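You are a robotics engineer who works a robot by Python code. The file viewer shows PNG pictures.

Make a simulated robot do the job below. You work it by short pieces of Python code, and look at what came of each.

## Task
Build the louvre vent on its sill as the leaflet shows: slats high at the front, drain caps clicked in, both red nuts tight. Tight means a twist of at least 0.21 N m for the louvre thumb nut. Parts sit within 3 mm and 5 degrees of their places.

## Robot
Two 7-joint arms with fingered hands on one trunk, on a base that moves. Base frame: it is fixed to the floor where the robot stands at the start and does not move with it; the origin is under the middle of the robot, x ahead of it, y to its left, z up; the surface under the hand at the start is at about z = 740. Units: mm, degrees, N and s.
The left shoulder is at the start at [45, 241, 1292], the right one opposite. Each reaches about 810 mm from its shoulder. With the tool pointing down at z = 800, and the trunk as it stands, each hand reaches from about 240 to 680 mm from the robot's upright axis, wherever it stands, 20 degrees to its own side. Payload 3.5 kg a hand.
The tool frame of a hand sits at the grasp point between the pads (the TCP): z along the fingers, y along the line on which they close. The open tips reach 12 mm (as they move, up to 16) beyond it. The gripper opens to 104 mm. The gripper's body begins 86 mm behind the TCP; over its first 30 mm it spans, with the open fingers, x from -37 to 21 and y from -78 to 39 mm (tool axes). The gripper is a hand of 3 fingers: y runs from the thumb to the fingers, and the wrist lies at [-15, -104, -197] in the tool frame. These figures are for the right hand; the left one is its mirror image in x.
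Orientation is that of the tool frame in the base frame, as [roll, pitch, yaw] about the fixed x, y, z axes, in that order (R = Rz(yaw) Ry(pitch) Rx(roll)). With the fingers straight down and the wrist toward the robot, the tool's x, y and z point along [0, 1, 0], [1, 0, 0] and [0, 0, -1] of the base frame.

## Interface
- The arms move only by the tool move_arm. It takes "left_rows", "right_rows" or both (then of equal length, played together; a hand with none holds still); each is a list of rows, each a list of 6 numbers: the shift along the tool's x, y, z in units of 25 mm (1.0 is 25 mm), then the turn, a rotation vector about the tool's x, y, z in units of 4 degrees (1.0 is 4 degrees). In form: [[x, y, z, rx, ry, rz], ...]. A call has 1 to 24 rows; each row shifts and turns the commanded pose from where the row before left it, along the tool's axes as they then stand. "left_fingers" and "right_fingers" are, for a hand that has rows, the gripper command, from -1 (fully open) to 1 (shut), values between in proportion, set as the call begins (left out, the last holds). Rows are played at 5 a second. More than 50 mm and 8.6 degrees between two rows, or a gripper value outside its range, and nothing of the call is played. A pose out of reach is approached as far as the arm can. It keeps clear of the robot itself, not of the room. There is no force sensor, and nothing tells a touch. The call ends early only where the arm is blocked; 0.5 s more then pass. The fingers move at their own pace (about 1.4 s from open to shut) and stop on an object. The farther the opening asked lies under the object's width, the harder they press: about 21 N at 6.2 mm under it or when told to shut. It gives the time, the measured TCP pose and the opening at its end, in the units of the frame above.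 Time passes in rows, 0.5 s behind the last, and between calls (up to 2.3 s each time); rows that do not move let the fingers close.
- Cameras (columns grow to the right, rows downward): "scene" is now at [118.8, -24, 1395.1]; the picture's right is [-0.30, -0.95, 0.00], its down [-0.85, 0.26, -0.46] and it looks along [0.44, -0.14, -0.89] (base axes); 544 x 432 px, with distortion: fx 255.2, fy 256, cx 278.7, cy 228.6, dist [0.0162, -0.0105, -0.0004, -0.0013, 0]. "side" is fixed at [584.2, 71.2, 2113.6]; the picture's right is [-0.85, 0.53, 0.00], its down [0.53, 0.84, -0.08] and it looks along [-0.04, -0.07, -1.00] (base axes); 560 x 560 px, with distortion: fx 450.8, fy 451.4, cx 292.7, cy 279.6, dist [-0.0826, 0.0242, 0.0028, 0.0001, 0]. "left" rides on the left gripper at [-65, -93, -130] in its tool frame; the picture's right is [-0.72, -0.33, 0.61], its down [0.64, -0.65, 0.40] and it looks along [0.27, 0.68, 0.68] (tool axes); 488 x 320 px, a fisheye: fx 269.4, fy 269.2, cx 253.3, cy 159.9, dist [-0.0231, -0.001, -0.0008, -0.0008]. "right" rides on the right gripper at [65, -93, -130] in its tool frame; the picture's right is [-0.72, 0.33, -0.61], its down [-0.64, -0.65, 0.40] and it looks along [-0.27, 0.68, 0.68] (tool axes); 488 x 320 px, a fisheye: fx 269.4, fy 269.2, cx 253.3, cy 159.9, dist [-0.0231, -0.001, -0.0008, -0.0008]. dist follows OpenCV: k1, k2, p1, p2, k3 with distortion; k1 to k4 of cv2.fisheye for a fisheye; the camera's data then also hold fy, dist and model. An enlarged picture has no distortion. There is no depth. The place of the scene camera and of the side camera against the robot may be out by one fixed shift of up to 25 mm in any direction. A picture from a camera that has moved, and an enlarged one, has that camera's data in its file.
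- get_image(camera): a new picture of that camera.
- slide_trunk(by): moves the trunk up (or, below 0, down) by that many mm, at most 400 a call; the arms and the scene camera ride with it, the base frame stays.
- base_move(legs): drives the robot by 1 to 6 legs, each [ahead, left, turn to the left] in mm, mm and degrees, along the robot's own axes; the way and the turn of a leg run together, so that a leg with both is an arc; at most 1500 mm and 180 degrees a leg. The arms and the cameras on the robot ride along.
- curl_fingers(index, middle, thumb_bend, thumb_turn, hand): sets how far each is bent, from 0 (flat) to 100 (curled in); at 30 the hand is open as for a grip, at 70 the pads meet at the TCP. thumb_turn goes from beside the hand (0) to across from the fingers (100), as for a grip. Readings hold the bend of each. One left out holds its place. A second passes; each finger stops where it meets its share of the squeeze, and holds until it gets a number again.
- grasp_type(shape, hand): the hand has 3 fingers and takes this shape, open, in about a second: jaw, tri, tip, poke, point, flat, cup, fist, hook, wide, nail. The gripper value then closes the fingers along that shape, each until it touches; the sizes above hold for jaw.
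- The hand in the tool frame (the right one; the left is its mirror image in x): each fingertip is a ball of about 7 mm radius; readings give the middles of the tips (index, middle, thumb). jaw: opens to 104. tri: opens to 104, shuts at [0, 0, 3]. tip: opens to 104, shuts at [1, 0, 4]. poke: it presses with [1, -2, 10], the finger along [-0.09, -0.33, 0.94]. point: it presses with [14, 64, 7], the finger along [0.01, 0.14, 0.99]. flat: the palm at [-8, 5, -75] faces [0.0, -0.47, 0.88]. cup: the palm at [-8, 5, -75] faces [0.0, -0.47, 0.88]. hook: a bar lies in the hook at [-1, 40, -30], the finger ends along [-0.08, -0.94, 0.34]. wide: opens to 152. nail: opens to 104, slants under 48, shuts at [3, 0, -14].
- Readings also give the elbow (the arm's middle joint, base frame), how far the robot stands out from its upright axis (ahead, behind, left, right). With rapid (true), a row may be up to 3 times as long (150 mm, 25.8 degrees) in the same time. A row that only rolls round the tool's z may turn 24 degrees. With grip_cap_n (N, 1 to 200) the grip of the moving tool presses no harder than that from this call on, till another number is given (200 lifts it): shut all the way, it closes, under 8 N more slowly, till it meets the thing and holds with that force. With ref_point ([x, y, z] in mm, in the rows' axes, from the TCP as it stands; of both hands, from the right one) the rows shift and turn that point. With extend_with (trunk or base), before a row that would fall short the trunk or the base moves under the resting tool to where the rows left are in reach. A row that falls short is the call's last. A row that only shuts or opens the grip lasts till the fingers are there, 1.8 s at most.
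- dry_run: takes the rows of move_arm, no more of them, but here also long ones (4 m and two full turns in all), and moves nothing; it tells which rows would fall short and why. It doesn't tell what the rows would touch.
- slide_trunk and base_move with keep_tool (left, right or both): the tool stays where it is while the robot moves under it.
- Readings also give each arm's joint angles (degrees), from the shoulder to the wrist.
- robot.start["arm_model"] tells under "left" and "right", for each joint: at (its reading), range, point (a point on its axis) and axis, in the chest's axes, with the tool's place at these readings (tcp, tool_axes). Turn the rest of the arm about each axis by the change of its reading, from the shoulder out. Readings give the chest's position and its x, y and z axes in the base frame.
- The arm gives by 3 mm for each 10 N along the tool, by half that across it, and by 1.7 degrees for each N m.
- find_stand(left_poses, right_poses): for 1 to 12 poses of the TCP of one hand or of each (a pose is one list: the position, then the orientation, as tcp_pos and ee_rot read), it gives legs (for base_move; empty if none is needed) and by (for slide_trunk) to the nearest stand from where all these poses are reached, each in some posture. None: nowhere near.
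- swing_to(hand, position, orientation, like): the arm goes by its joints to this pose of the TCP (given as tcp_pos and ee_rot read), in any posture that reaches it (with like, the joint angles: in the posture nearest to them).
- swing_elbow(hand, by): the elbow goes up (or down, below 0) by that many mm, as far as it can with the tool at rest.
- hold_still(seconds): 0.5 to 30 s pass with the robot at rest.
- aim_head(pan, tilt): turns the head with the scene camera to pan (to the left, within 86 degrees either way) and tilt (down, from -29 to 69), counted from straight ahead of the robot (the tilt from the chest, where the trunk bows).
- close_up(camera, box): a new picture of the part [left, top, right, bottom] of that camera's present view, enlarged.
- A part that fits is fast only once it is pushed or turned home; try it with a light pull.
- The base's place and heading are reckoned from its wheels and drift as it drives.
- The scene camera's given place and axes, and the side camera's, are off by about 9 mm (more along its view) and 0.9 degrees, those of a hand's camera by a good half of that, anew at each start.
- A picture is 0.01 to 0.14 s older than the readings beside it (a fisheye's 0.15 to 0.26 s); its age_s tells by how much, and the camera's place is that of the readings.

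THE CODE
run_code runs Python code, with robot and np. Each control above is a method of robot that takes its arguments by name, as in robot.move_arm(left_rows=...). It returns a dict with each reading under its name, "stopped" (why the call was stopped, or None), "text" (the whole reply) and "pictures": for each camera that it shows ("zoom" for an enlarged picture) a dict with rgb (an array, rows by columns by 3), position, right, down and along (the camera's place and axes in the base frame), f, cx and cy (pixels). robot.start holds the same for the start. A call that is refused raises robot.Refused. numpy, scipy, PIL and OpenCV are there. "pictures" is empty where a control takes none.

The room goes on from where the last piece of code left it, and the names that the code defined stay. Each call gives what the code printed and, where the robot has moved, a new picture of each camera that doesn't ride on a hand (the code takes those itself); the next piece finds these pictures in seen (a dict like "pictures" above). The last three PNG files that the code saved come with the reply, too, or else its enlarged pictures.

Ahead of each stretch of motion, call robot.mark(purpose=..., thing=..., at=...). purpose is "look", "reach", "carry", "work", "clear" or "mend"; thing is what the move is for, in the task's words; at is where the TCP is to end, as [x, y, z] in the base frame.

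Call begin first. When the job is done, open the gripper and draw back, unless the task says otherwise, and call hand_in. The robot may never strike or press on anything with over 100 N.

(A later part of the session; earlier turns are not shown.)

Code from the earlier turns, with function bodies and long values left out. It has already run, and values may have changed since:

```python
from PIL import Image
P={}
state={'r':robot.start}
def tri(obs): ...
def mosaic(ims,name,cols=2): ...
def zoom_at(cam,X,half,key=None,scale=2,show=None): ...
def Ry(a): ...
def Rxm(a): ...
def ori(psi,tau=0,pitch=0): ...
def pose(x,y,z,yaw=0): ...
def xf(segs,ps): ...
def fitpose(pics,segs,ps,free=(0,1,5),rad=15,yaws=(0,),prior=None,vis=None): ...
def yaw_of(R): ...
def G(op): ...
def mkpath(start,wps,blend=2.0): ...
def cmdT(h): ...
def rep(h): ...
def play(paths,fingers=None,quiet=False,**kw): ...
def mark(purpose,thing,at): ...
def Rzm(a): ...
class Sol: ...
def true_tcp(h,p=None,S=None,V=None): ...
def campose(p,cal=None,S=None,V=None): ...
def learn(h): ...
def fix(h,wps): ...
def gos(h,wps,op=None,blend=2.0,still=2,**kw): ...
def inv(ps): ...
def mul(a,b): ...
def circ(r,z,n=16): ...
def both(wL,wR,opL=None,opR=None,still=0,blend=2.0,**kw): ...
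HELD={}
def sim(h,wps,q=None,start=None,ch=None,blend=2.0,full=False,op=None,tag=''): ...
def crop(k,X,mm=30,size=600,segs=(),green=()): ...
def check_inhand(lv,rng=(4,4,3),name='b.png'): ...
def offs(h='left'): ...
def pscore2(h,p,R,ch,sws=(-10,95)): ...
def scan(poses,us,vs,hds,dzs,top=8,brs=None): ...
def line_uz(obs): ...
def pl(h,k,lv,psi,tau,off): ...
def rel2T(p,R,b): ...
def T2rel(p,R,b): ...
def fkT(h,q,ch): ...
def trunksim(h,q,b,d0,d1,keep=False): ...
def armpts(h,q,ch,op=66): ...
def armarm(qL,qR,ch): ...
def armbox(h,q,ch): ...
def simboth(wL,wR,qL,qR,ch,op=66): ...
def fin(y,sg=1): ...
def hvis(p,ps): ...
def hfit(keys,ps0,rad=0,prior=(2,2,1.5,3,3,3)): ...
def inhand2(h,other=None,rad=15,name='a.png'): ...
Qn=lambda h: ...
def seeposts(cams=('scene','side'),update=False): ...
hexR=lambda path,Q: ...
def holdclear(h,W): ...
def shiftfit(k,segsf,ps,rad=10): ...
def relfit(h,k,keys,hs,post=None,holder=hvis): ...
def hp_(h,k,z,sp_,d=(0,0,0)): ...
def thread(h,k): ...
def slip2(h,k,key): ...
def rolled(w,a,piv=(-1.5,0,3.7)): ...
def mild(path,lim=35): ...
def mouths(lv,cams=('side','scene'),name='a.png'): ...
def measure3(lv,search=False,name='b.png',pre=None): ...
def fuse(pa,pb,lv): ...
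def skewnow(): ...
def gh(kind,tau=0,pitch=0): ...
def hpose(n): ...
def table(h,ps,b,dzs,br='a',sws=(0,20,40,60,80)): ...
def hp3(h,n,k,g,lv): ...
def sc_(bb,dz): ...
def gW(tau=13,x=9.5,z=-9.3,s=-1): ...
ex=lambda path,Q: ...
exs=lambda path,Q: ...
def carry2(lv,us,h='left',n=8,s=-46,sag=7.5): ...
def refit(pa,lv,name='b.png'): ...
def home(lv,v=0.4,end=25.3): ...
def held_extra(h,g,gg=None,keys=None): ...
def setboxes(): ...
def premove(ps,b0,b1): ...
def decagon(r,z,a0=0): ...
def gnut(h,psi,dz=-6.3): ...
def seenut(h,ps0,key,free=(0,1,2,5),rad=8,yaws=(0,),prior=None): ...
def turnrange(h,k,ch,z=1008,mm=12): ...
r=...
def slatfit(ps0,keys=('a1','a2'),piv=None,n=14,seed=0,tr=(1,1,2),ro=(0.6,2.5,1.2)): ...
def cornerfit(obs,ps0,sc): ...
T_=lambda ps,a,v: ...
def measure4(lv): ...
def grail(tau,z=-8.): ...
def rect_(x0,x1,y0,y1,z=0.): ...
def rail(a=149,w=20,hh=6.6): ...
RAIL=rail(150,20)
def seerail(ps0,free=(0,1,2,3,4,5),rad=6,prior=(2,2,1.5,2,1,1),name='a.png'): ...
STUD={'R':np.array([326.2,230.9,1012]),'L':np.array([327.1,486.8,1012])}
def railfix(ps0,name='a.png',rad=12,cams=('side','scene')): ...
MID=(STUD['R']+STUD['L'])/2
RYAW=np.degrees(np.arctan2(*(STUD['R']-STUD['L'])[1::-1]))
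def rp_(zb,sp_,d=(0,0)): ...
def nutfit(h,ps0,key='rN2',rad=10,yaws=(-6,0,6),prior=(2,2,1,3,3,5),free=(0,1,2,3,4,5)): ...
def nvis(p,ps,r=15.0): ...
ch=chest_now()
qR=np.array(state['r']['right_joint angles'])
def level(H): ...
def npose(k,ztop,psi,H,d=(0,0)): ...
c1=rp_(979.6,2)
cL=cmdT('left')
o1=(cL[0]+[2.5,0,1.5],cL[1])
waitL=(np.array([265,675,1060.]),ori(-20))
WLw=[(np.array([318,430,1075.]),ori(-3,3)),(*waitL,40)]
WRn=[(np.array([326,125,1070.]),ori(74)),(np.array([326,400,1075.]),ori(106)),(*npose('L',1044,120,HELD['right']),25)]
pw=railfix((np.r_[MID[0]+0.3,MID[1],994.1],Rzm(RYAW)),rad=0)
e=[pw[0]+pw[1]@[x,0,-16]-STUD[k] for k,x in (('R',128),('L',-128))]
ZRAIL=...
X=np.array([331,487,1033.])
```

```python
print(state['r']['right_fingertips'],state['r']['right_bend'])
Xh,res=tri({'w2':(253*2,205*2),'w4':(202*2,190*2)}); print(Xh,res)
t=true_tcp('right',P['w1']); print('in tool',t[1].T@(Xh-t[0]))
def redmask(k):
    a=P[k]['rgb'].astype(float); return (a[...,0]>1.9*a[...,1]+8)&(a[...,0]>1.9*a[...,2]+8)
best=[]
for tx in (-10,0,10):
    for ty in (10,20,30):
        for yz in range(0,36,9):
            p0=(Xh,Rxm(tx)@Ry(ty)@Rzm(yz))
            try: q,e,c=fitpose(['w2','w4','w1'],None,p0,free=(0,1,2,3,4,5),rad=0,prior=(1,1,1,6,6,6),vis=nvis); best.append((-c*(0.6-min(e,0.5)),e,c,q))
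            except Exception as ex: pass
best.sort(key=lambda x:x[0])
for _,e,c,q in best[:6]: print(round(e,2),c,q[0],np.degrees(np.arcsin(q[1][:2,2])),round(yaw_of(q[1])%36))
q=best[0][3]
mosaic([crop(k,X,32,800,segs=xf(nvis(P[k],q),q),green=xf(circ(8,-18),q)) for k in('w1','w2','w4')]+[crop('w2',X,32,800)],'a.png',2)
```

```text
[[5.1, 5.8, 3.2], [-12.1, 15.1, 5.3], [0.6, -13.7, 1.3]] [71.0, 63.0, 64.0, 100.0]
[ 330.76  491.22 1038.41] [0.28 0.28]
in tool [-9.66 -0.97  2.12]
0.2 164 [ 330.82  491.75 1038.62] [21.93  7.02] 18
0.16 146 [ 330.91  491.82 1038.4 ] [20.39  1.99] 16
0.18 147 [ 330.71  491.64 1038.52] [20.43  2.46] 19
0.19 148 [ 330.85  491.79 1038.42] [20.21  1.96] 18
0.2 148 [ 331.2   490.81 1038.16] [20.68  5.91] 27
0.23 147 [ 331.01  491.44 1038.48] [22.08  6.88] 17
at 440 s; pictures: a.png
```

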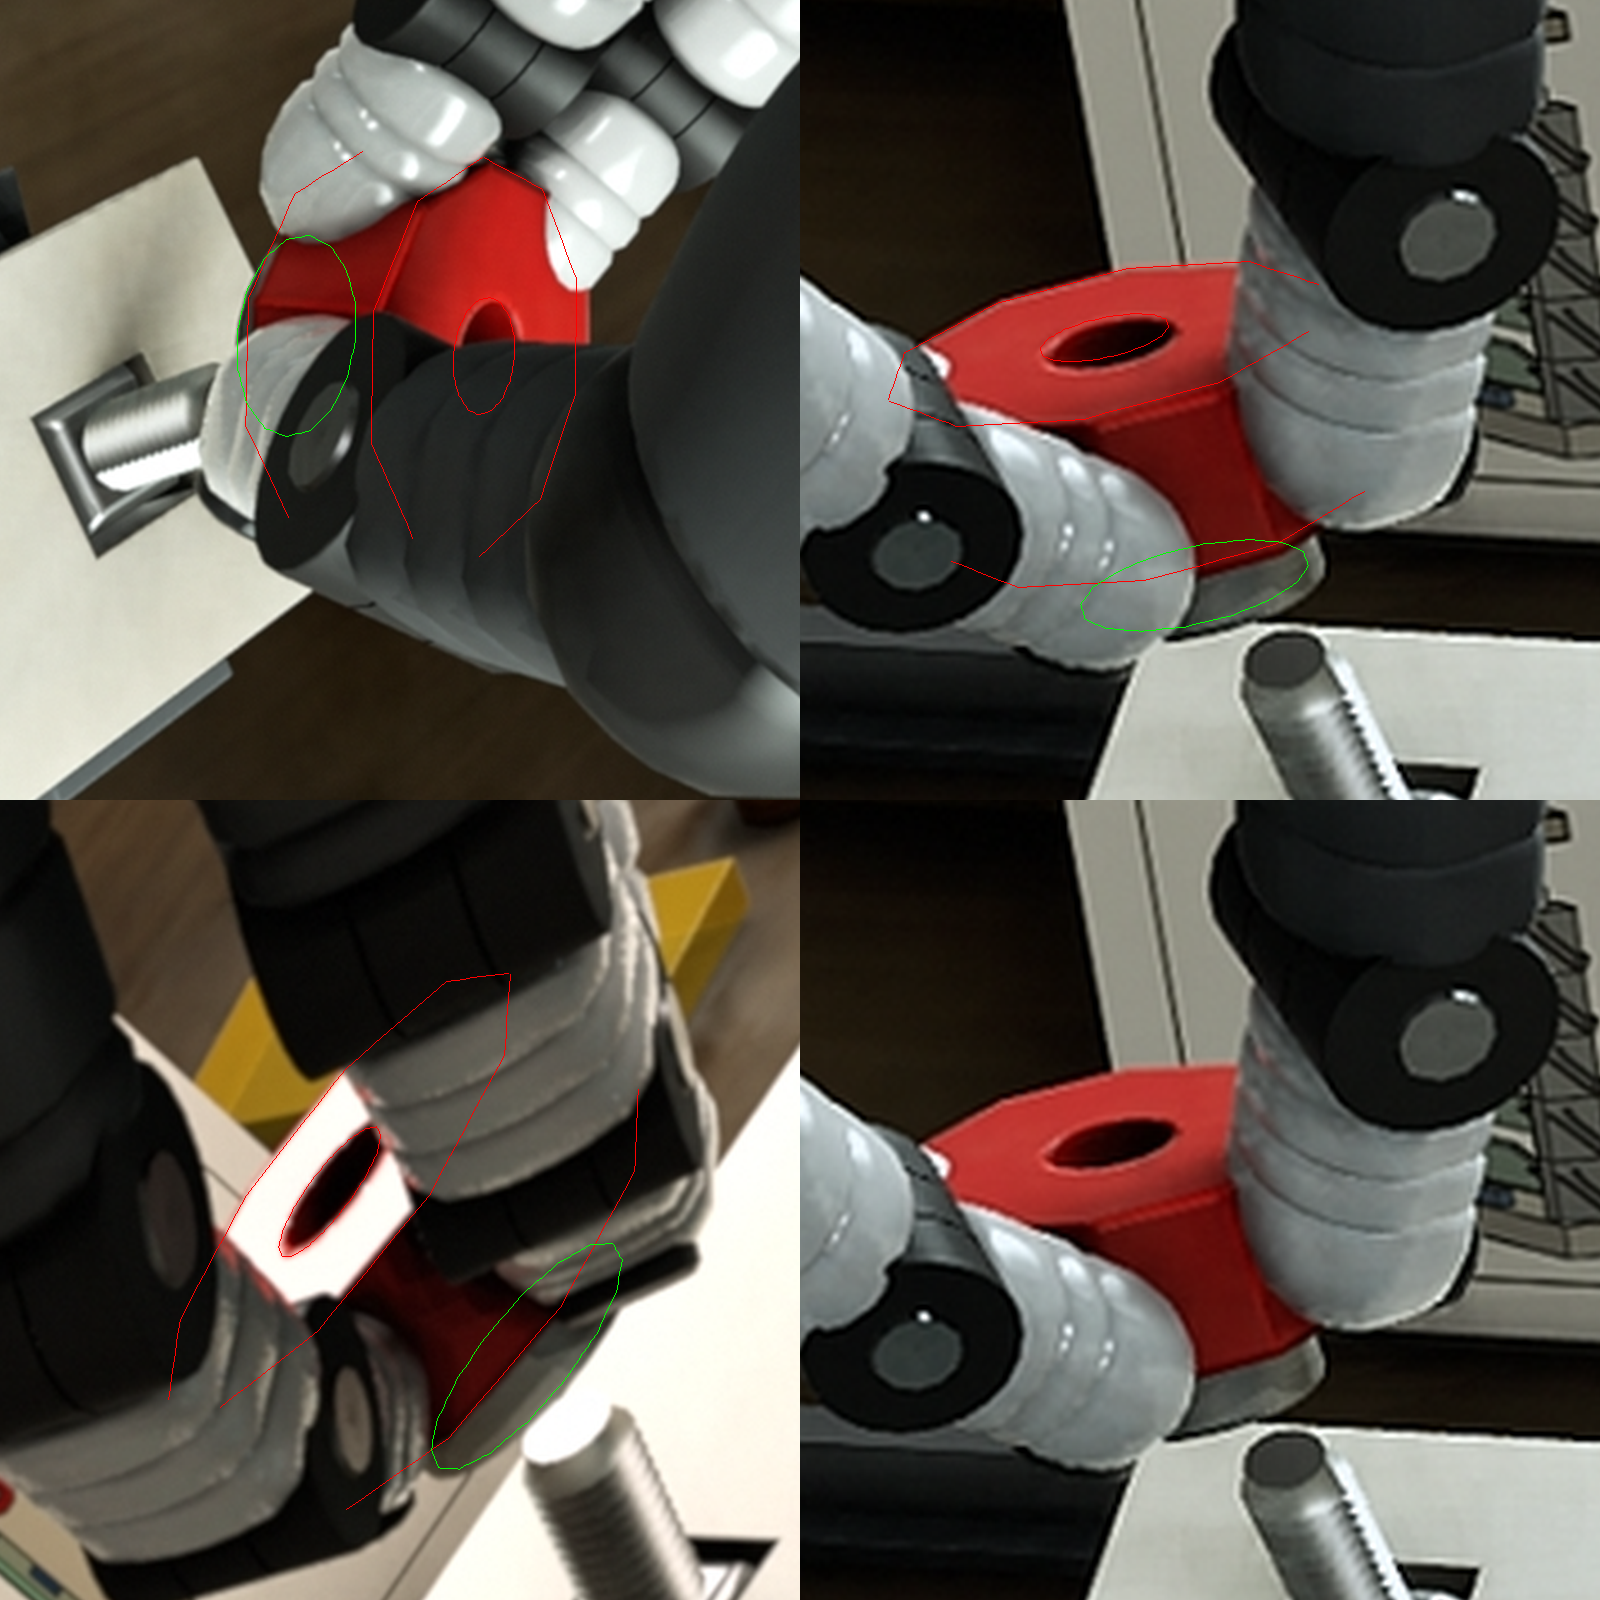

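```python
c=q[0]-[0,0,12]
zoom_at('right',c,62,'w1',2); zoom_at('scene',c,45,'w2',2); zoom_at('left',c,50,'w4',2)
stud=xf(circ(4,0),pose(*STUD['L']))+xf(circ(4,0),pose(STUD['L'][0],STUD['L'][1],ZRAIL))
ims=[]
for k in ['w1','w4','w2']:
    ims.append(crop(k,c,42,640,xf(nvis(P[k],q),q),stud))
    ims.append(crop(k,c,42,640))
mosaic(ims,'a.png',2); rep('right'); rep('left'); print(true_tcp('right'), cmdT('right'))
```

```text
right t=440.5 tcp [ 322.19  486.66 1040.  ] off cmd [ 0.22 -0.17 -0.64] [-0.07 -0.01 -0.39] open 10.4 q [73, -1, -50, 56, 77, -84, -54] elbow [ 236.  166. 1179.] chest z 1273.0
left t=440.5 tcp [ 264.17  675.85 1059.5 ] off cmd [-0.83  0.85 -0.5 ] [-0.13 -0.06 -0.18] open 46.2 q [75, 56, -65, 96, 83, -62, -5] elbow [-101.  776. 1218.] chest z 1273.0
(array([ 321.84,  487.25, 1040.25]), array([[-0.87, -0.5 ,  0.03],
       [-0.49,  0.87,  0.01],
       [-0.03,  0.  , -1.  ]])) (array([ 321.98,  486.84, 1040.64]), array([[-0.87, -0.5 ,  0.03],
       [-0.5 ,  0.87,  0.02],
       [-0.03,  0.  , -1.  ]]))
at 440 s; pictures: a.png
```

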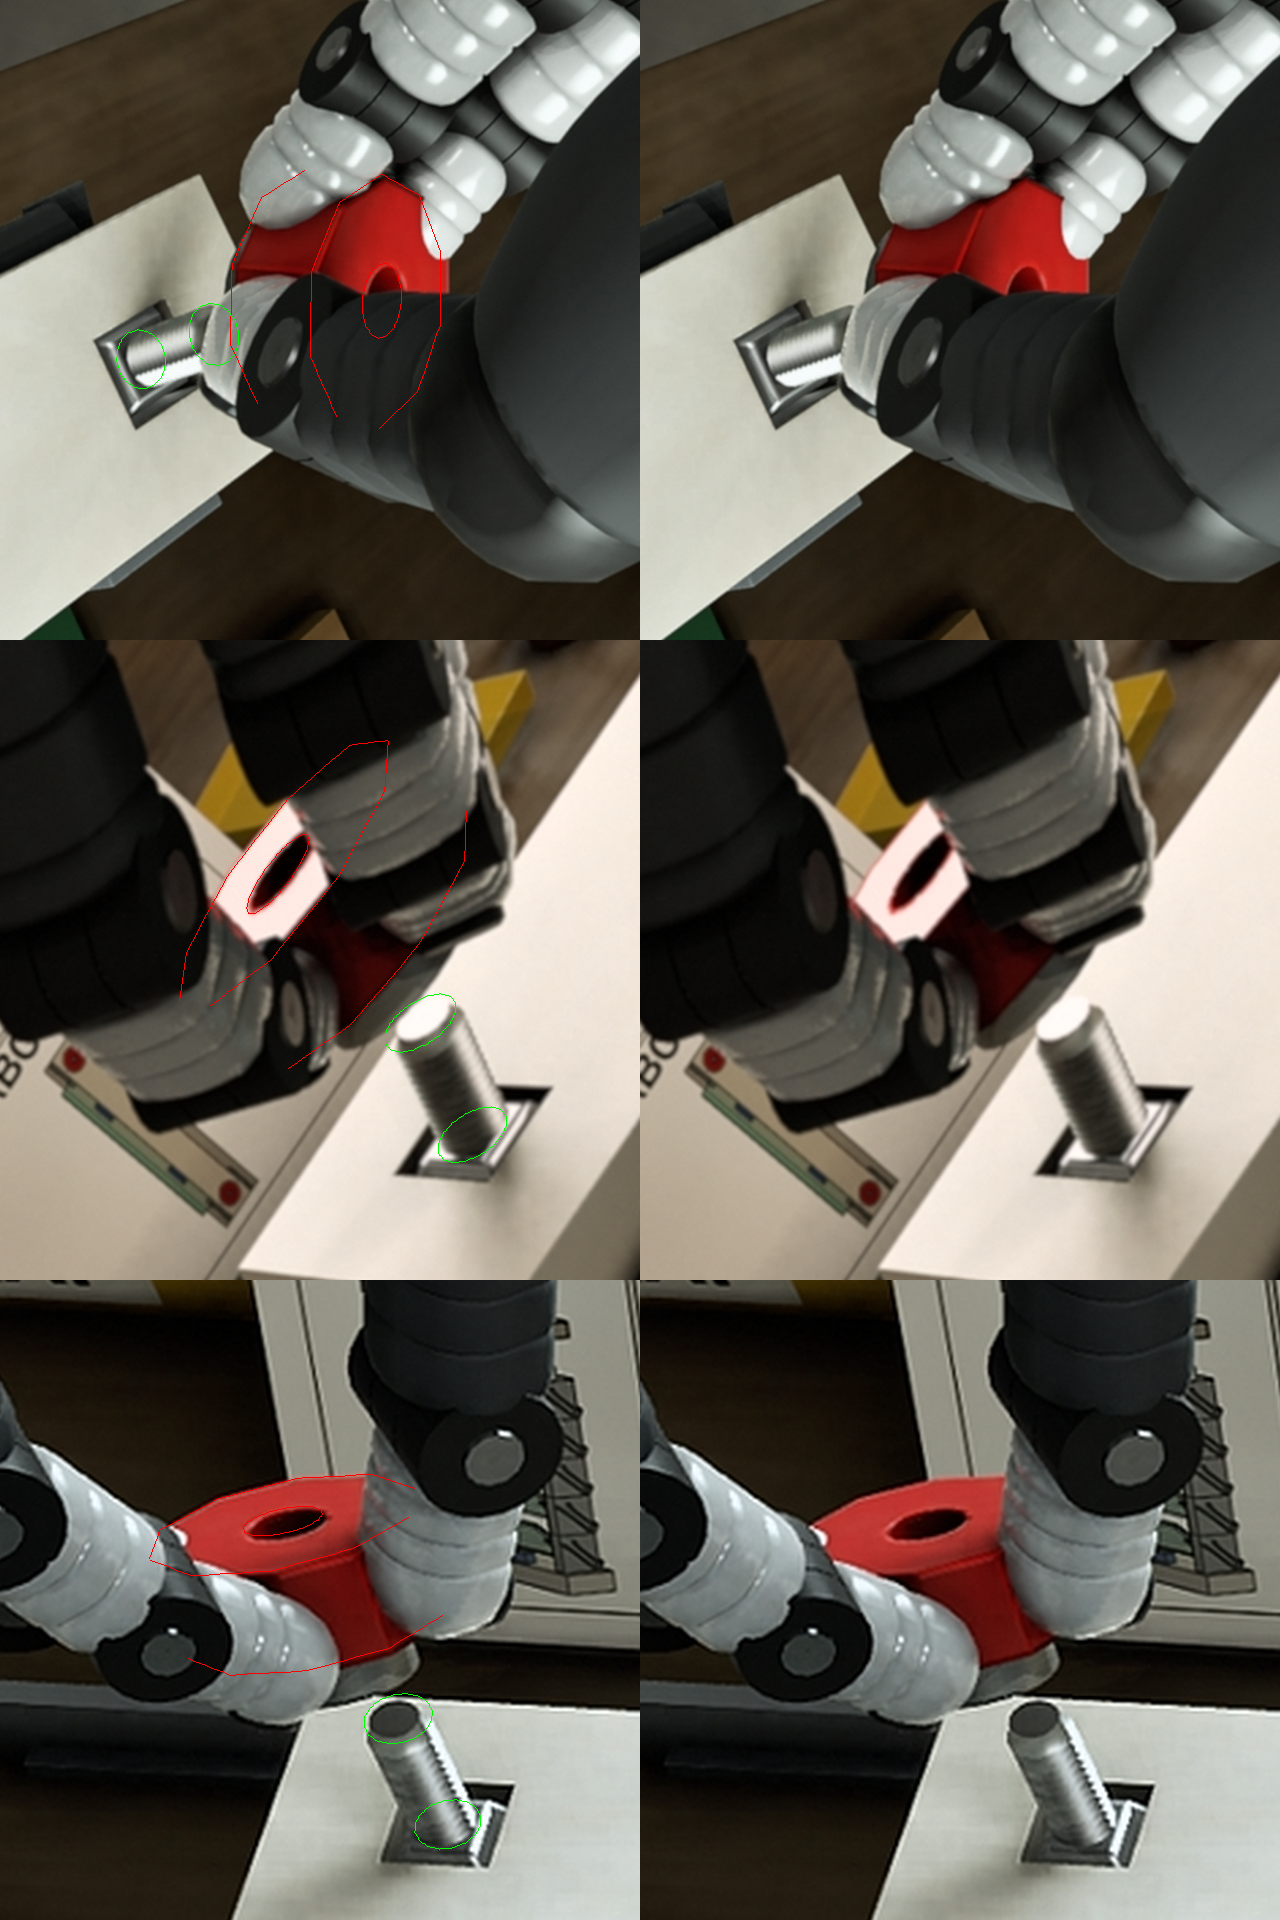

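```python
t=true_tcp('right'); tips=[t[0]+t[1]@x for x in np.array(state['r']['right_fingertips'])]
print(state['r']['right_bend'])
for x in tips:
    l=q[1].T@(x-q[0]); print(x.round(1),l.round(1),np.hypot(*l[:2]).round(1))
def ball(p,X,r=7):
    c=campose(p)[0]; d=(X-c)/np.linalg.norm(X-c); a=np.cross(d,[0,0,1]); a/=np.linalg.norm(a); b=np.cross(d,a)
    pts=[X+r*(np.cos(k)*a+np.sin(k)*b) for k in np.linspace(0,2*np.pi,17)]
    return list(zip(pts[:-1],pts[1:]))
ims=[]
for k in ['w1','w4','w2']:
    ims.append(crop(k,c,42,640,xf(nvis(P[k],q),q),sum([ball(P[k],x) for x in tips],[])))
zoom_at('side',c,40,'w3',2); ims.append(crop('w3',c,60,640,xf(nvis(P['w3'],q),q),sum([ball(P['w3'],x) for x in tips],[])))
mosaic(ims,'a.png',2)
```

```text
[71.0, 63.0, 64.0, 100.0]
[ 314.6  489.8 1036.9] [-14.1   3.1  -7.9] 14.4
[ 325.   506.4 1035.3] [ 0.3 15.8 -3.4] 15.8
[ 328.1  475.1 1038.9] [ -7.1 -15.1  -2.8] 16.7
at 440 s; pictures: a.png
```

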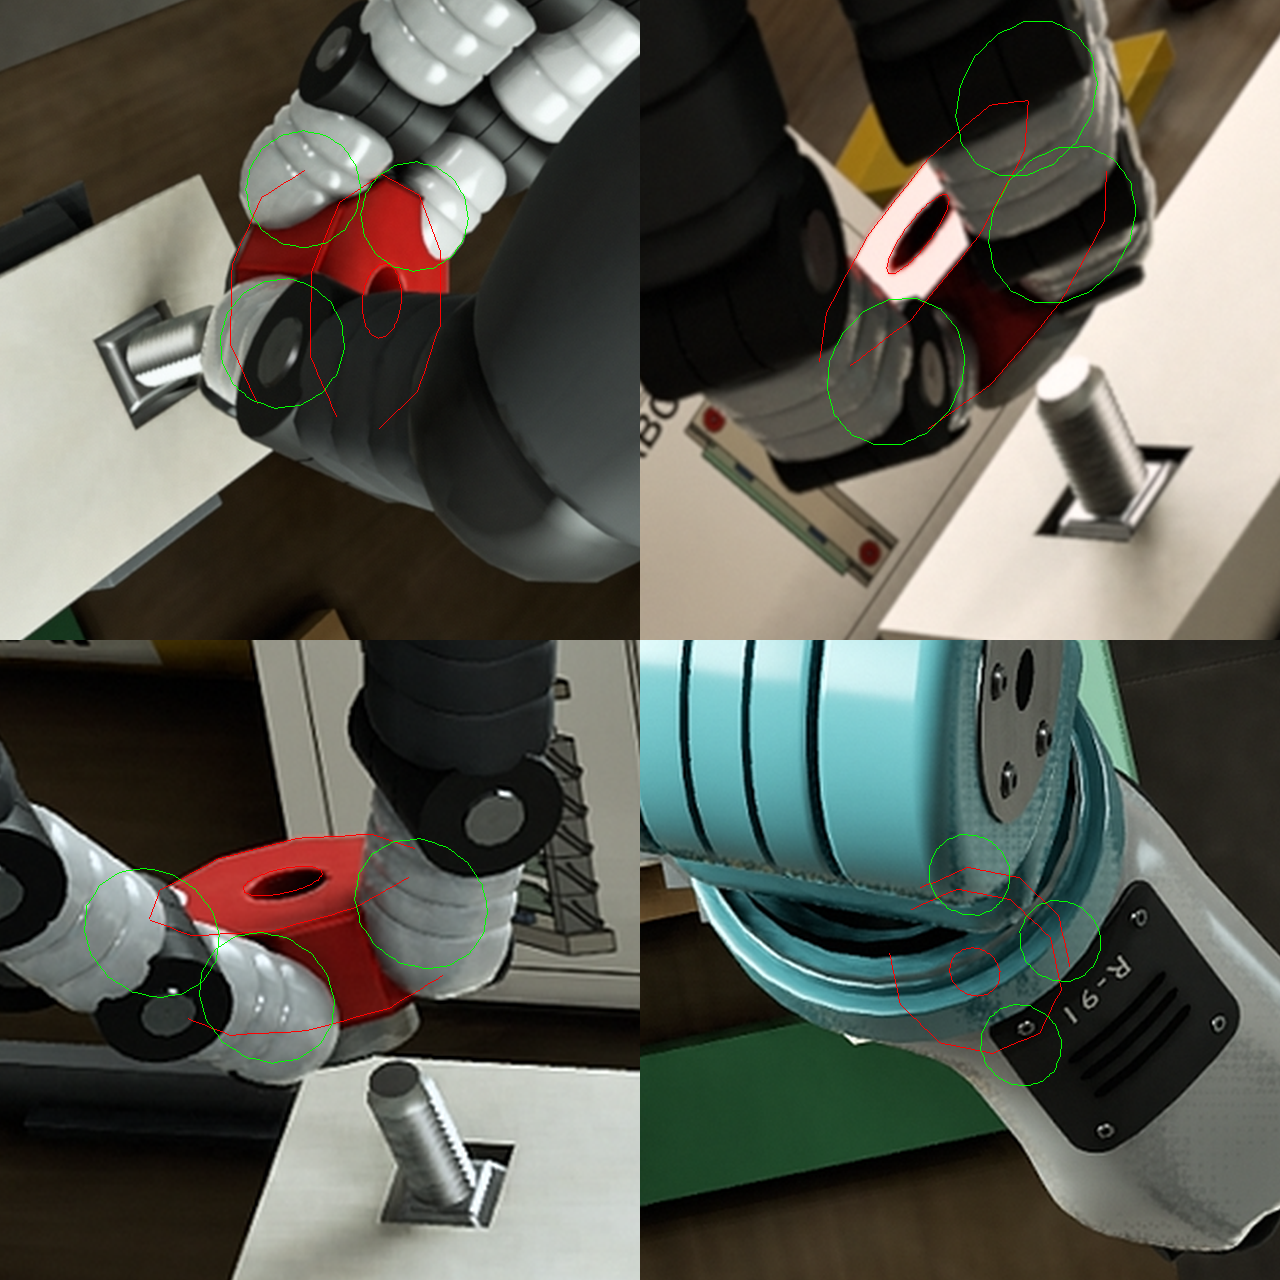

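```python
hub=lambda r=8.8,z=-19: circ(r,z)
ims=[]
c2=q[0]-q[1][:,2]*10
stud=xf(circ(3.3,0),pose(*STUD['L']))+xf(circ(4,0),pose(STUD['L'][0],STUD['L'][1],1010.7))
for k,cam,half in [('x1','right',42),('x4','left',42),('x2','scene',24)]:
    zoom_at(cam,c2,half,k,2)
    ims.append(crop(k,c2,24,660,xf(nvis(P[k],q)+hub(),q),stud))
    im=crop(k,c2,24,660); a=np.array(im).astype(float)/255; ims.append(Image.fromarray((a**0.55*255).astype(np.uint8)))
mosaic(ims,'a.png',2)
for k in ['x1','x4','x2']:
    cc=campose(P[k])[0]; d=cc-c2; print(k,cc.round(),np.degrees(np.arctan2(d[2],np.hypot(*d[:2]))).round(),np.degrees(np.arctan2(d[1],d[0])).round())
```

```text
x1 [ 304.  373. 1169.] 49.0 -101.0
x4 [ 148.  644. 1190.] 34.0 139.0
x2 [ -25.  267. 1388.] 41.0 -148.0
at 440 s; pictures: a.png
```

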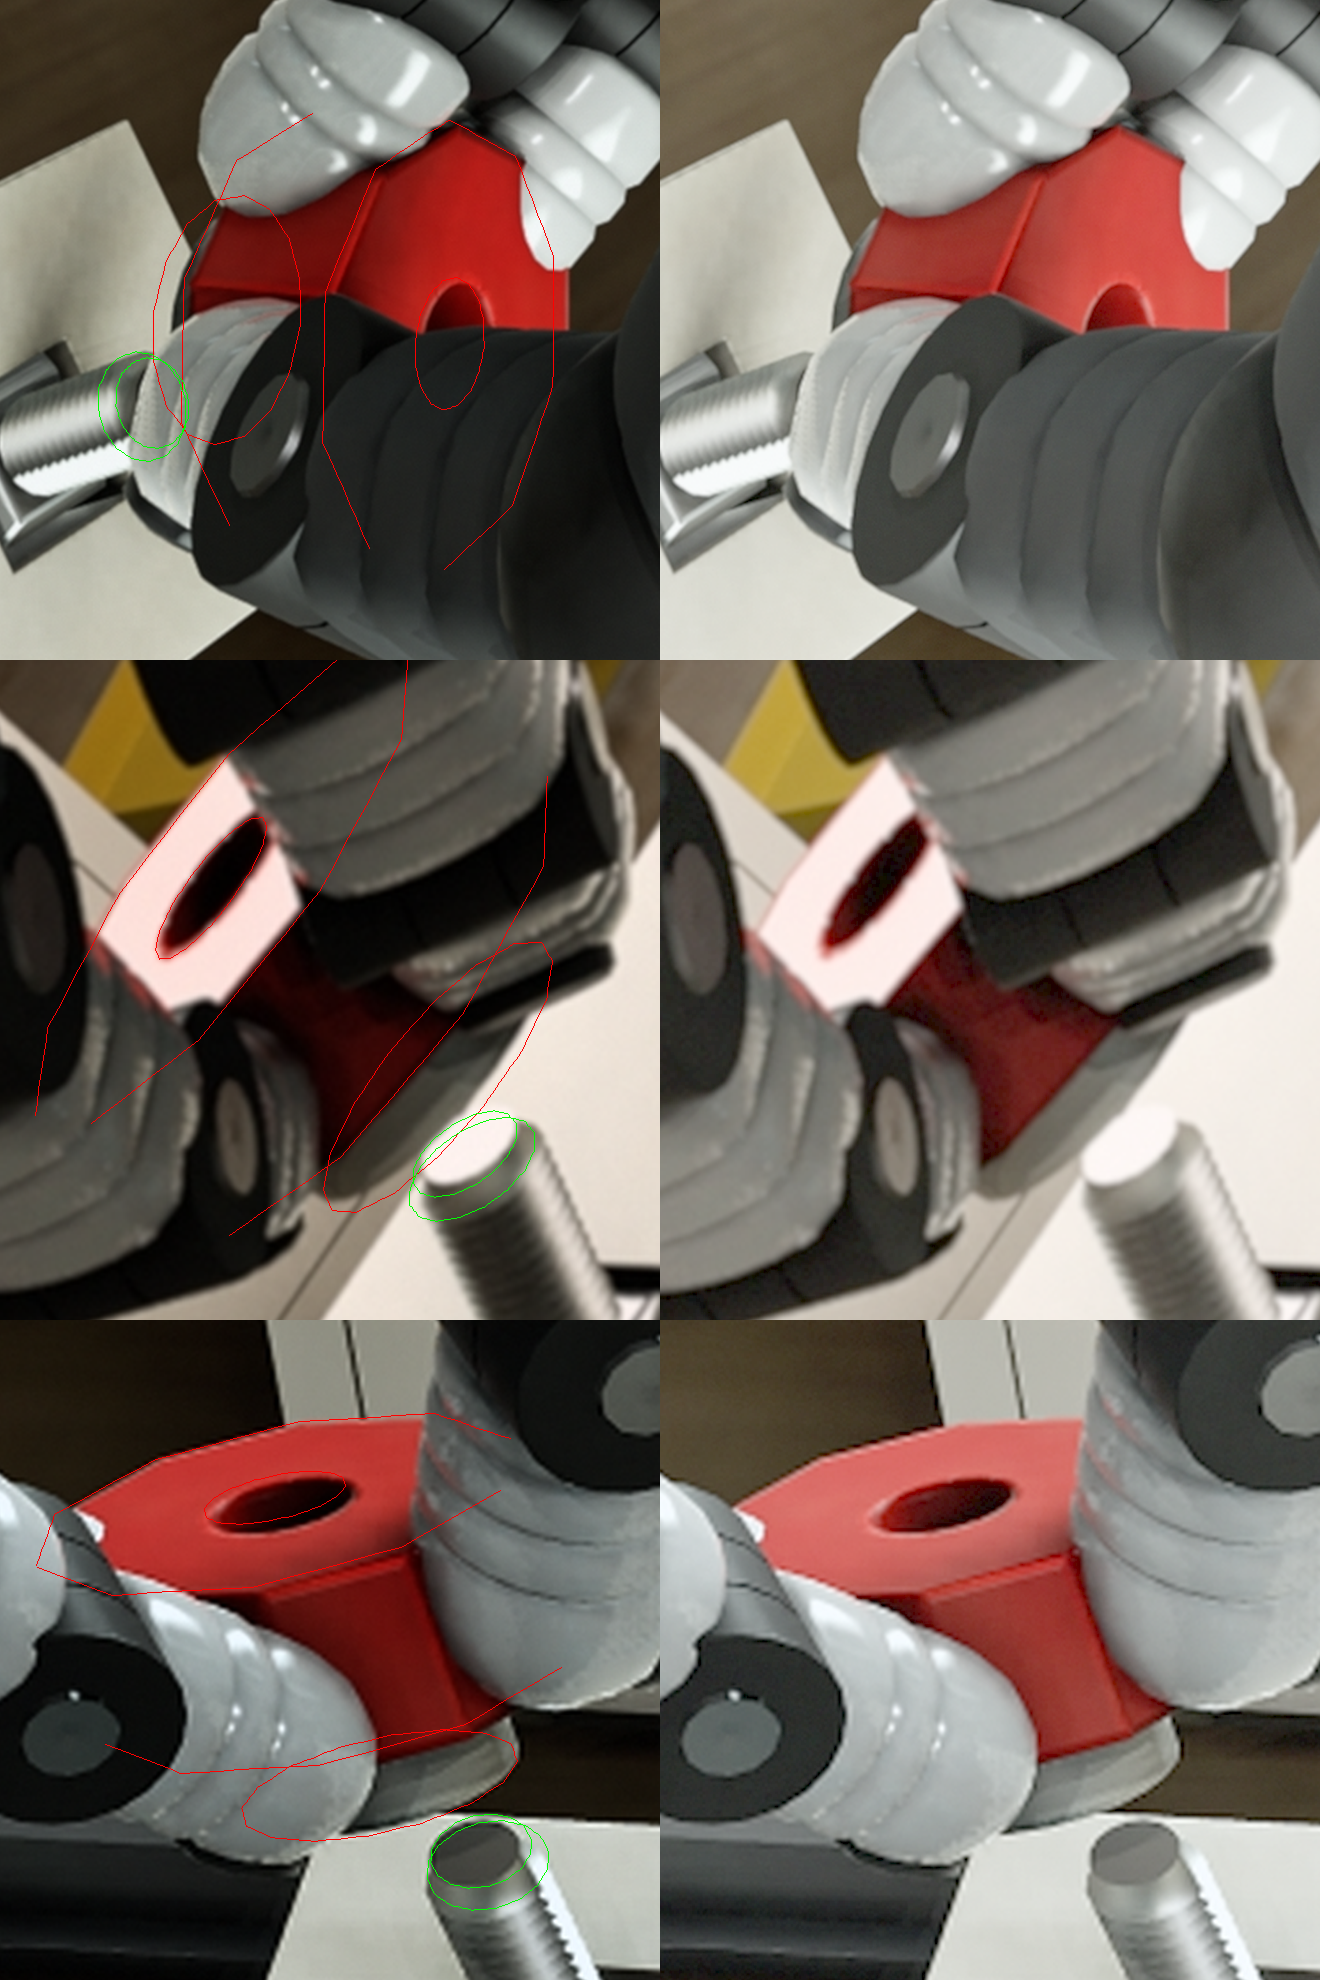

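```python
seen_t={}
for k,p in P.items():
    rd=p.get('read')
    if rd and rd.get('time_s',0)>345 and 'right_opening' in rd: seen_t[rd['time_s']]=(rd['right_opening'],rd['right_fingertips'],rd['right_bend'])
for t_ in sorted(seen_t): print(t_,seen_t[t_])
def nvis2(p,ps):
    S=nvis(p,ps); c=ps[1].T@(campose(p)[0]-ps[0])
    for a,b in circ(8.8,-18):
        m=(a+b)/2; n=np.r_[m[:2]/np.linalg.norm(m[:2]),0]
        if (c-m)@n/np.linalg.norm((c-m)[:2])>0.3: S.append((a,b))
    return S
q2,e,n=fitpose(['x1','x4','x2'],None,q,free=(0,1,2,3,4,5),rad=0,prior=(2,2,2,5,5,5),vis=nvis2)
print(q2[0],np.degrees(np.arcsin(q2[1][:2,2])),e,n,'hub',q2[0]-18*q2[1][:,2], 'old hub',q[0]-18*q[1][:,2])
ims=[crop(k,c2,24,660,xf(nvis2(P[k],q2),q2),stud) for k in ['x1','x4','x2']]; mosaic(ims,'a.png',3)
t=true_tcp('right'); HELD['right']=mul(inv(t),q2); print(HELD['right'])
state['skip']=['louvre','rail']
for psi in (135,120,105,90,75,60,45):
    p_,R_=npose('L',1012+18+3,psi,HELD['right']); print(psi,p_.round(1),end=' '); sim('right',[(p_,R_)])
```

```text
357.2 (20.1, [[6.7, 14.2, 3.9], [-10.7, 15.9, 3.8], [1.4, -20.7, 2.6]], [64.0, 63.0, 60.0, 100.0])
361.3 (19.5, [[6.0, 14.1, 3.7], [-10.7, 15.9, 3.8], [0.1, -21.5, 3.5]], [66.0, 63.0, 60.0, 100.0])
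363.8 (19.9, [[6.8, 14.0, 3.4], [-11.1, 14.8, 2.7], [0.1, -21.5, 3.5]], [66.0, 64.0, 60.0, 100.0])
365.4 (19.9, [[6.8, 14.0, 3.4], [-11.1, 14.8, 2.7], [0.1, -21.5, 3.5]], [66.0, 64.0, 60.0, 100.0])
366.7 (19.3, [[6.4, 14.2, 4.5], [-11.1, 14.8, 2.7], [-0.4, -19.6, 3.1]], [65.0, 64.0, 60.0, 100.0])
372.5 (19.6, [[6.6, 14.3, 4.6], [-10.7, 16.1, 4.3], [-0.4, -19.6, 3.1]], [65.0, 64.0, 60.0, 100.0])
376.1 (19.6, [[6.6, 14.3, 4.6], [-10.7, 16.1, 4.3], [-0.4, -19.6, 3.1]], [65.0, 64.0, 60.0, 100.0])
395.0 (18.7, [[5.8, 12.8, 3.4], [-11.9, 15.3, 4.1], [0.3, -19.0, 2.7]], [66.0, 64.0, 61.0, 100.0])
398.3 (18.7, [[5.8, 12.8, 3.4], [-11.9, 15.3, 4.1], [0.3, -19.0, 2.7]], [66.0, 64.0, 61.0, 100.0])
401.1 (18.7, [[5.8, 12.8, 3.4], [-11.9, 15.3, 4.1], [0.3, -19.0, 2.7]], [66.0, 64.0, 61.0, 100.0])
402.8 (18.7, [[5.8, 12.8, 3.4], [-11.9, 15.3, 4.1], [0.3, -19.0, 2.7]], [66.0, 64.0, 61.0, 100.0])
405.6 (18.7, [[5.8, 12.8, 3.4], [-11.9, 15.3, 4.1], [0.3, -19.0, 2.7]], [66.0, 64.0, 61.0, 100.0])
411.8 (18.7, [[5.8, 12.8, 3.4], [-11.9, 15.3, 4.1], [0.3, -19.0, 2.7]], [66.0, 64.0, 61.0, 100.0])
414.2 (18.7, [[5.8, 12.8, 3.4], [-11.9, 15.3, 4.1], [0.3, -19.0, 2.7]], [66.0, 64.0, 61.0, 100.0])
427.8 (18.7, [[5.8, 12.8, 3.4], [-11.9, 15.3, 4.1], [0.3, -19.0, 2.7]], [66.0, 64.0, 61.0, 100.0])
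429.8 (18.0, [[6.4, 13.0, 3.8], [-11.2, 15.1, 4.4], [-1.8, -19.7, 3.1]], [66.0, 64.0, 61.0, 100.0])
434.3 (17.9, [[6.4, 13.0, 3.8], [-11.2, 15.1, 4.4], [1.0, -18.8, 2.5]], [65.0, 64.0, 61.0, 100.0])
437.0 (12.6, [[5.9, 6.1, 2.3], [-12.6, 13.6, 4.9], [0.6, -13.7, 1.3]], [71.0, 63.0, 64.0, 100.0])
440.5 (10.4, [[5.1, 5.8, 3.2], [-12.1, 15.1, 5.3], [0.6, -13.7, 1.3]], [71.0, 63.0, 64.0, 100.0])
[ 331.04  492.   1038.2 ] [22.54  5.76] 0.18046533188784653 231 hub [ 324.14  490.2  1021.67] old hub [ 324.09  489.55 1022.07]
(array([-10.28,  -0.43,   2.36]), array([[-0.89, -0.21, -0.41],
       [-0.18,  0.98, -0.1 ],
       [ 0.42, -0.02, -0.91]]))
135 [ 319.5  479.8 1030.9]  right 6 rows; margin 22 (j2) min|q6| 76 err 0.0 {'postL': 22} q [66, 8, -55, 79, 70, -76, -66] elbow [ 243.  120. 1142.]
120 [ 317.9  482.  1030.9]  right 5 rows; margin 23 (j2) min|q6| 74 err 0.0 {'postL': 22} q [65, 8, -58, 86, 59, -74, -45] elbow [ 242.  116. 1138.]
105 [ 317.   484.5 1030.9]  right 6 rows; margin 23 (j2) min|q6| 75 err 0.0 {'postL': 22} q [66, 7, -61, 89, 48, -75, -25] elbow [ 240.  123. 1138.]
90 [ 316.8  487.2 1030.9]  right 7 rows; margin 23 (j2) min|q6| 77 err 0.0 {'postL': 22} q [67, 4, -63, 89, 38, -79, -7] elbow [ 237.  138. 1141.]
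75 [ 317.2  489.9 1030.9]  right 9 rows; margin 22 (j2) min|q6| 78 err 0.0 {'postL': 23} q [68, 0, -66, 86, 30, -85, 9] elbow [ 230.  159. 1147.]
60 [ 318.4  492.3 1030.9]  right 10 rows; margin 18 (j2) min|q6| 78 err 0.0 {'postL': 22} q [70, -5, -68, 81, 25, -92, 22] elbow [ 221.  184. 1156.]
45 [ 320.1  494.4 1030.9]  right 12 rows; margin 13 (j2) min|q6| 78 err 0.0 {'postL': 22} q [72, -10, -69, 72, 22, -97, 34] elbow [ 209.  211. 1168.]
at 440 s; pictures: a.png
```

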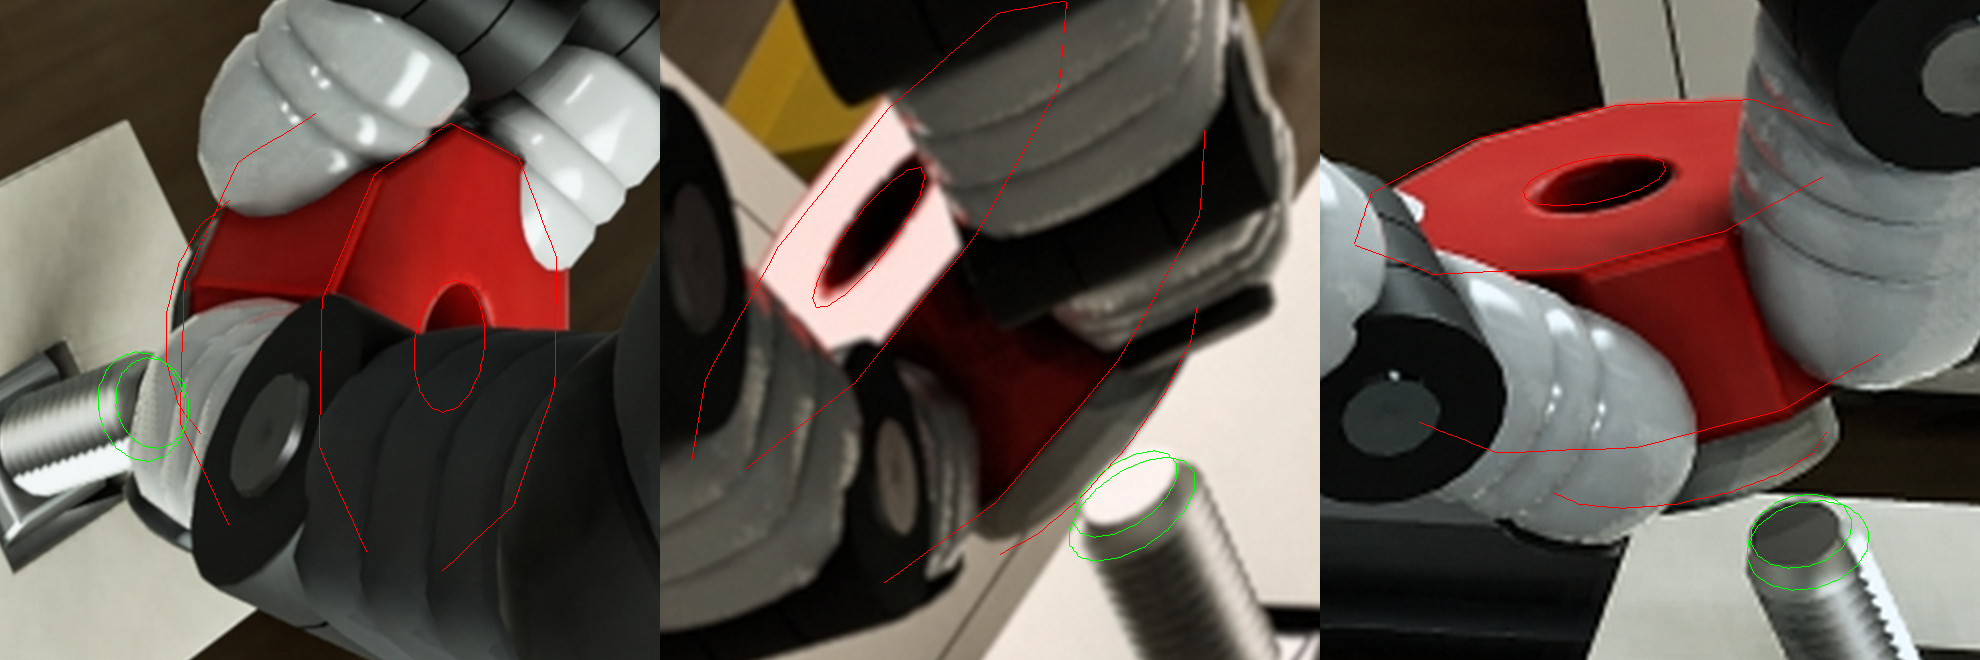

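```python
r=robot.get_image(camera='right'); print({k:v for k,v in r.items() if k not in('pictures',)})
```

```text
{'stopped': None, 'text': 'taken', 'taken': ''}
at 440 s; pictures: none, as the robot has not moved
```

```python
learn('right'); H=HELD['right']
# hub offset seen against the stud in the left and scene pictures: use the mean of both fits
H=mul(inv(true_tcp('right')),((q[0]+q2[0])/2+[0,0.1,0],q2[1])); HELD['right']=H
w=[(*npose('L',1012+18+5,120,H),46)]
p1=mkpath(cmdT('right'),fix('right',w),1.0)
dn=[fix('right',[npose('L',1012+18+z,ps,H)])[0] for z,ps in ((3,120),(0.5,119),(-2,115),(-4.5,110))]
path=p1+[(a,b) for a,b in dn]
for a,b in path: print((a+b@(H[0]-18*H[1][:,2])).round(1),np.degrees(np.arcsin((b@H[1])[:2,2])).round(1))
mark('carry','red nut',path[-1][0])
play({'right':path})
c2=STUD['L']+[0,0,6]
ims=[]
t=true_tcp('right'); qn=mul(t,H)
for k,cam,half in [('y1','right',42),('y4','left',42),('y2','scene',24)]:
    zoom_at(cam,c2,half,k,2)
    ims.append(crop(k,c2,26,660,xf(nvis2(P[k],qn),qn),stud))
    im=crop(k,c2,26,660); a=np.array(im).astype(float)/255; ims.append(Image.fromarray((a**0.55*255).astype(np.uint8)))
mosaic(ims,'a.png',2); print(state['r']['right_fingertips'])
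```

```text
right true-cmd [-0.14  0.41 -0.39] [-0.06  0.02 -0.32]
[ 324.7  489.2 1021.3] [18.7  4.9]
[ 325.8  488.2 1019.5] [11.2  2.9]
[ 326.8  487.  1018. ] [3.7 1. ]
[ 327.2  486.5 1017.4] [-0.  -0.1]
[ 327.2  486.5 1015.4] [-0.  -0.1]
[ 327.2  486.5 1012.9] [-0.  -0.1]
[ 327.2  486.5 1010.4] [-0.  -0.1]
[ 327.2  486.5 1007.9] [-0.  -0.1]
right t=442.6 tcp [ 317.4   482.94 1022.1 ] off cmd [-0.17 -0.34 -1.52] [-0.02 -0.    0.13] open 10.4 q [64, 8, -58, 88, 50, -74, -33] elbow [ 237.  120. 1131.] chest z 1273.0
[[5.1, 5.8, 3.2], [-12.1, 15.1, 5.3], [1.1, -12.8, 1.6]]
at 443 s; pictures: scene, side, a.png
```

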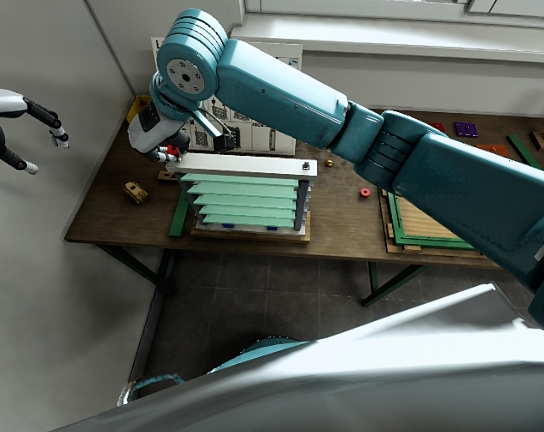

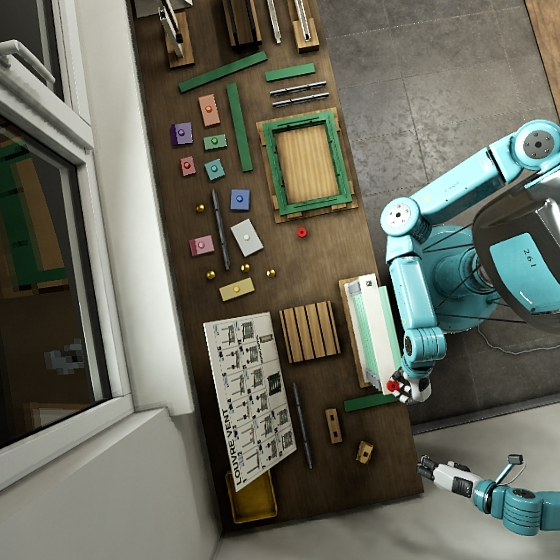

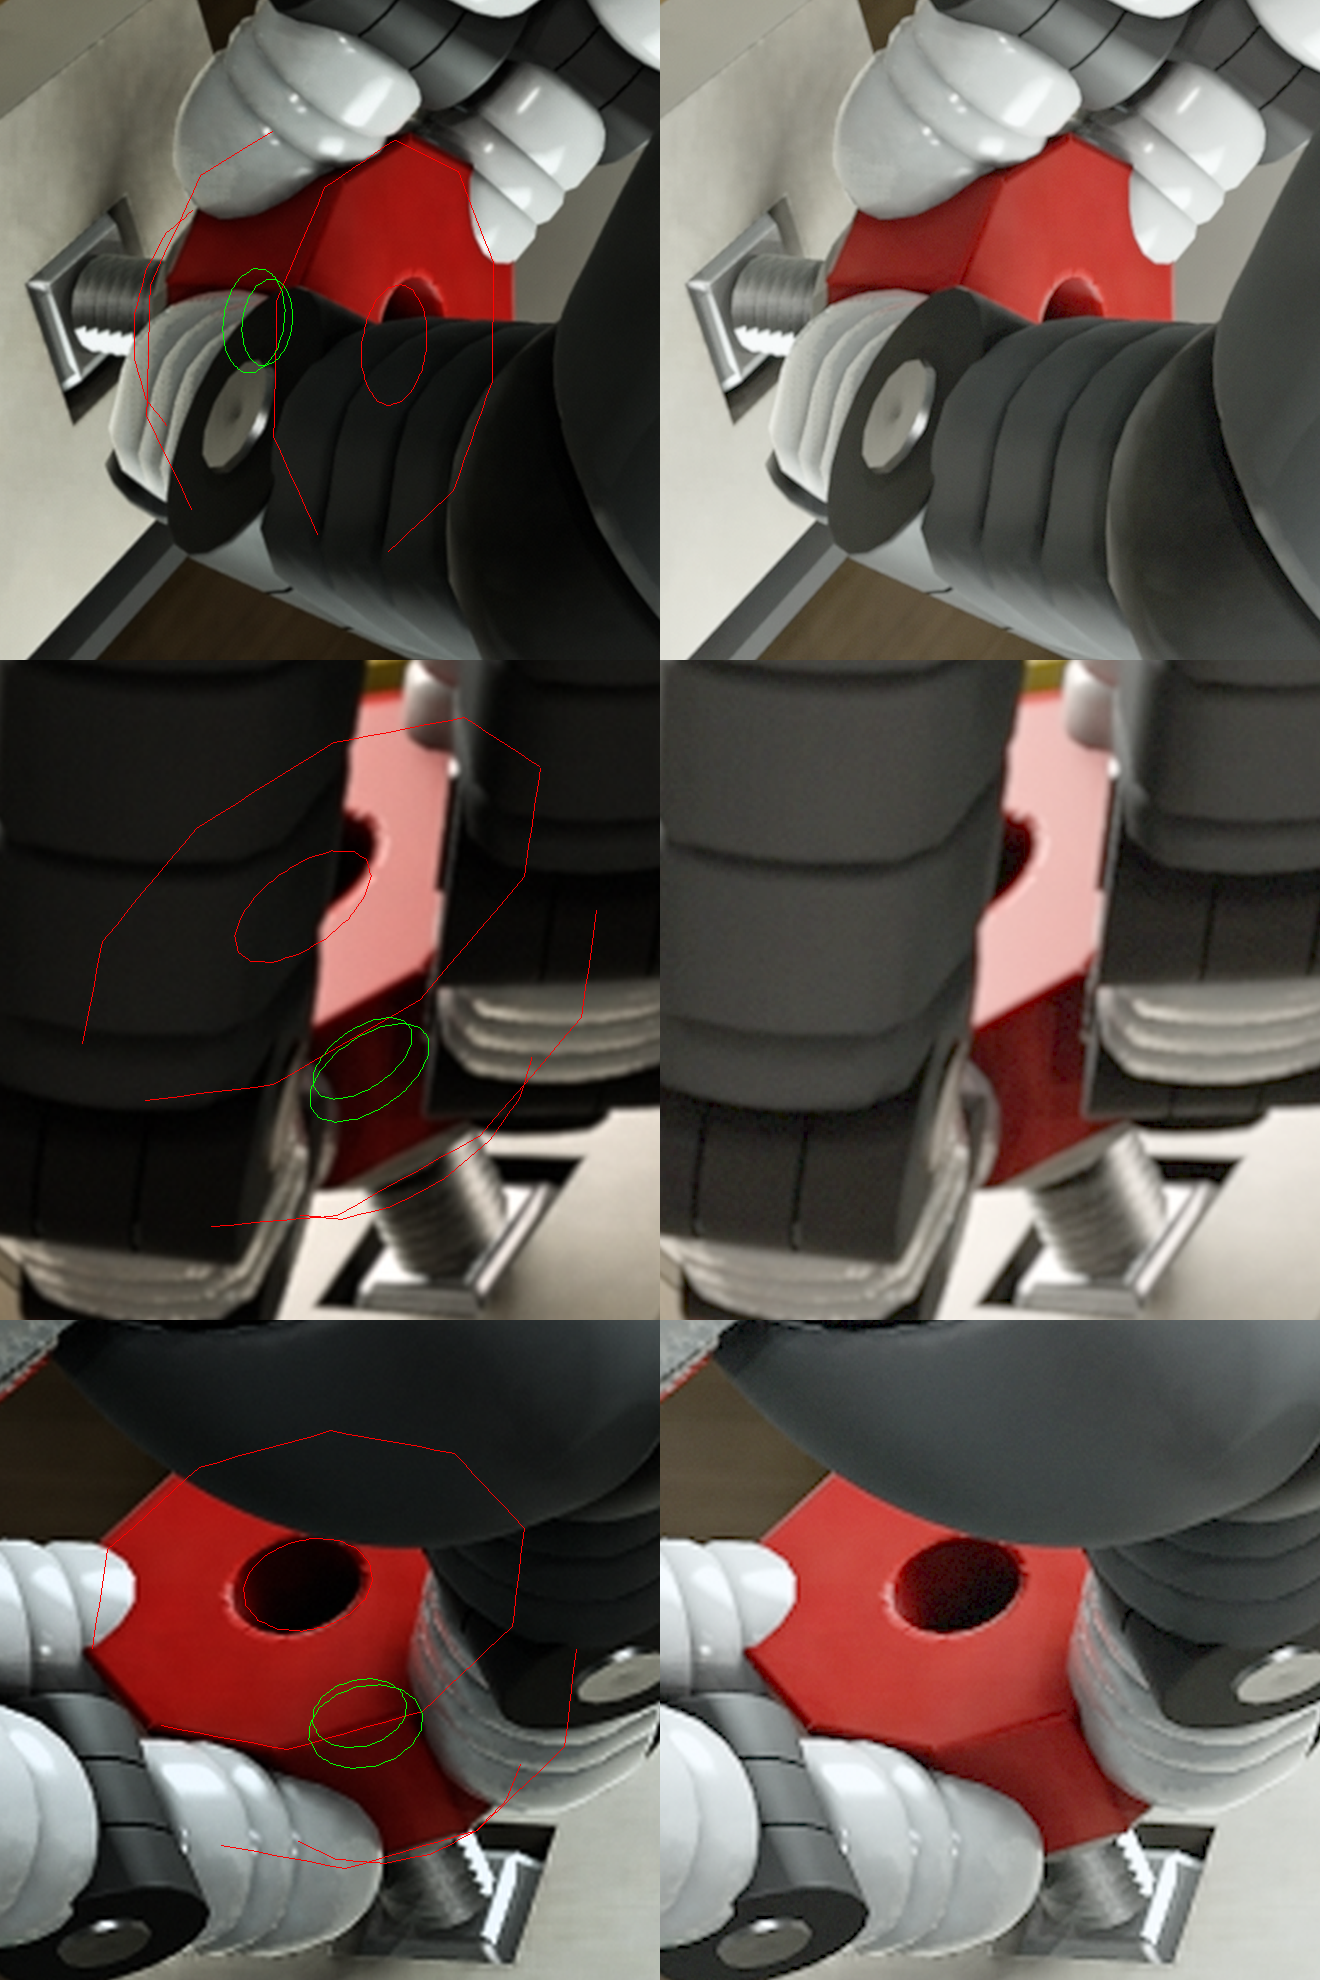

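```python
def nfit3(keys,ps0,rad=10,yaws=(0,),prior=(2,2,3,4,4,8),free=(0,1,2,3,4,5),half=26,showit=True):
    ps,e,n=fitpose(keys,None,ps0,free=free,rad=rad,yaws=yaws,prior=prior,vis=nvis2)
    print('nut top',ps[0].round(1),'tilt',np.degrees(np.arcsin(ps[1][:2,2])).round(1),'yaw',round(yaw_of(ps[1]),1),'hub',(ps[0]-18*ps[1][:,2]).round(1),round(e,2),n)
    if showit: mosaic([crop(k,ps[0]-[0,0,10],half,640,xf(nvis2(P[k],ps),ps)) for k in keys],'a.png',3)
    return ps
tt=true_tcp('right',P['y1']); print(tt[0]-cmdT('right')[0]); qn=mul(tt,H); print(qn[0],yaw_of(qn[1]))
qn=nfit3(['y1','y4','y2'],qn)
```

```text
[-0.53  0.55 -1.06]
[ 326.69  487.02 1024.81] 8.734493067137691
nut top [ 325.7  485.6 1026.6] tilt [ 1.  -0.1] yaw 4.9 hub [ 325.4  485.6 1008.6] 0.16 226
at 443 s; pictures: a.png
```

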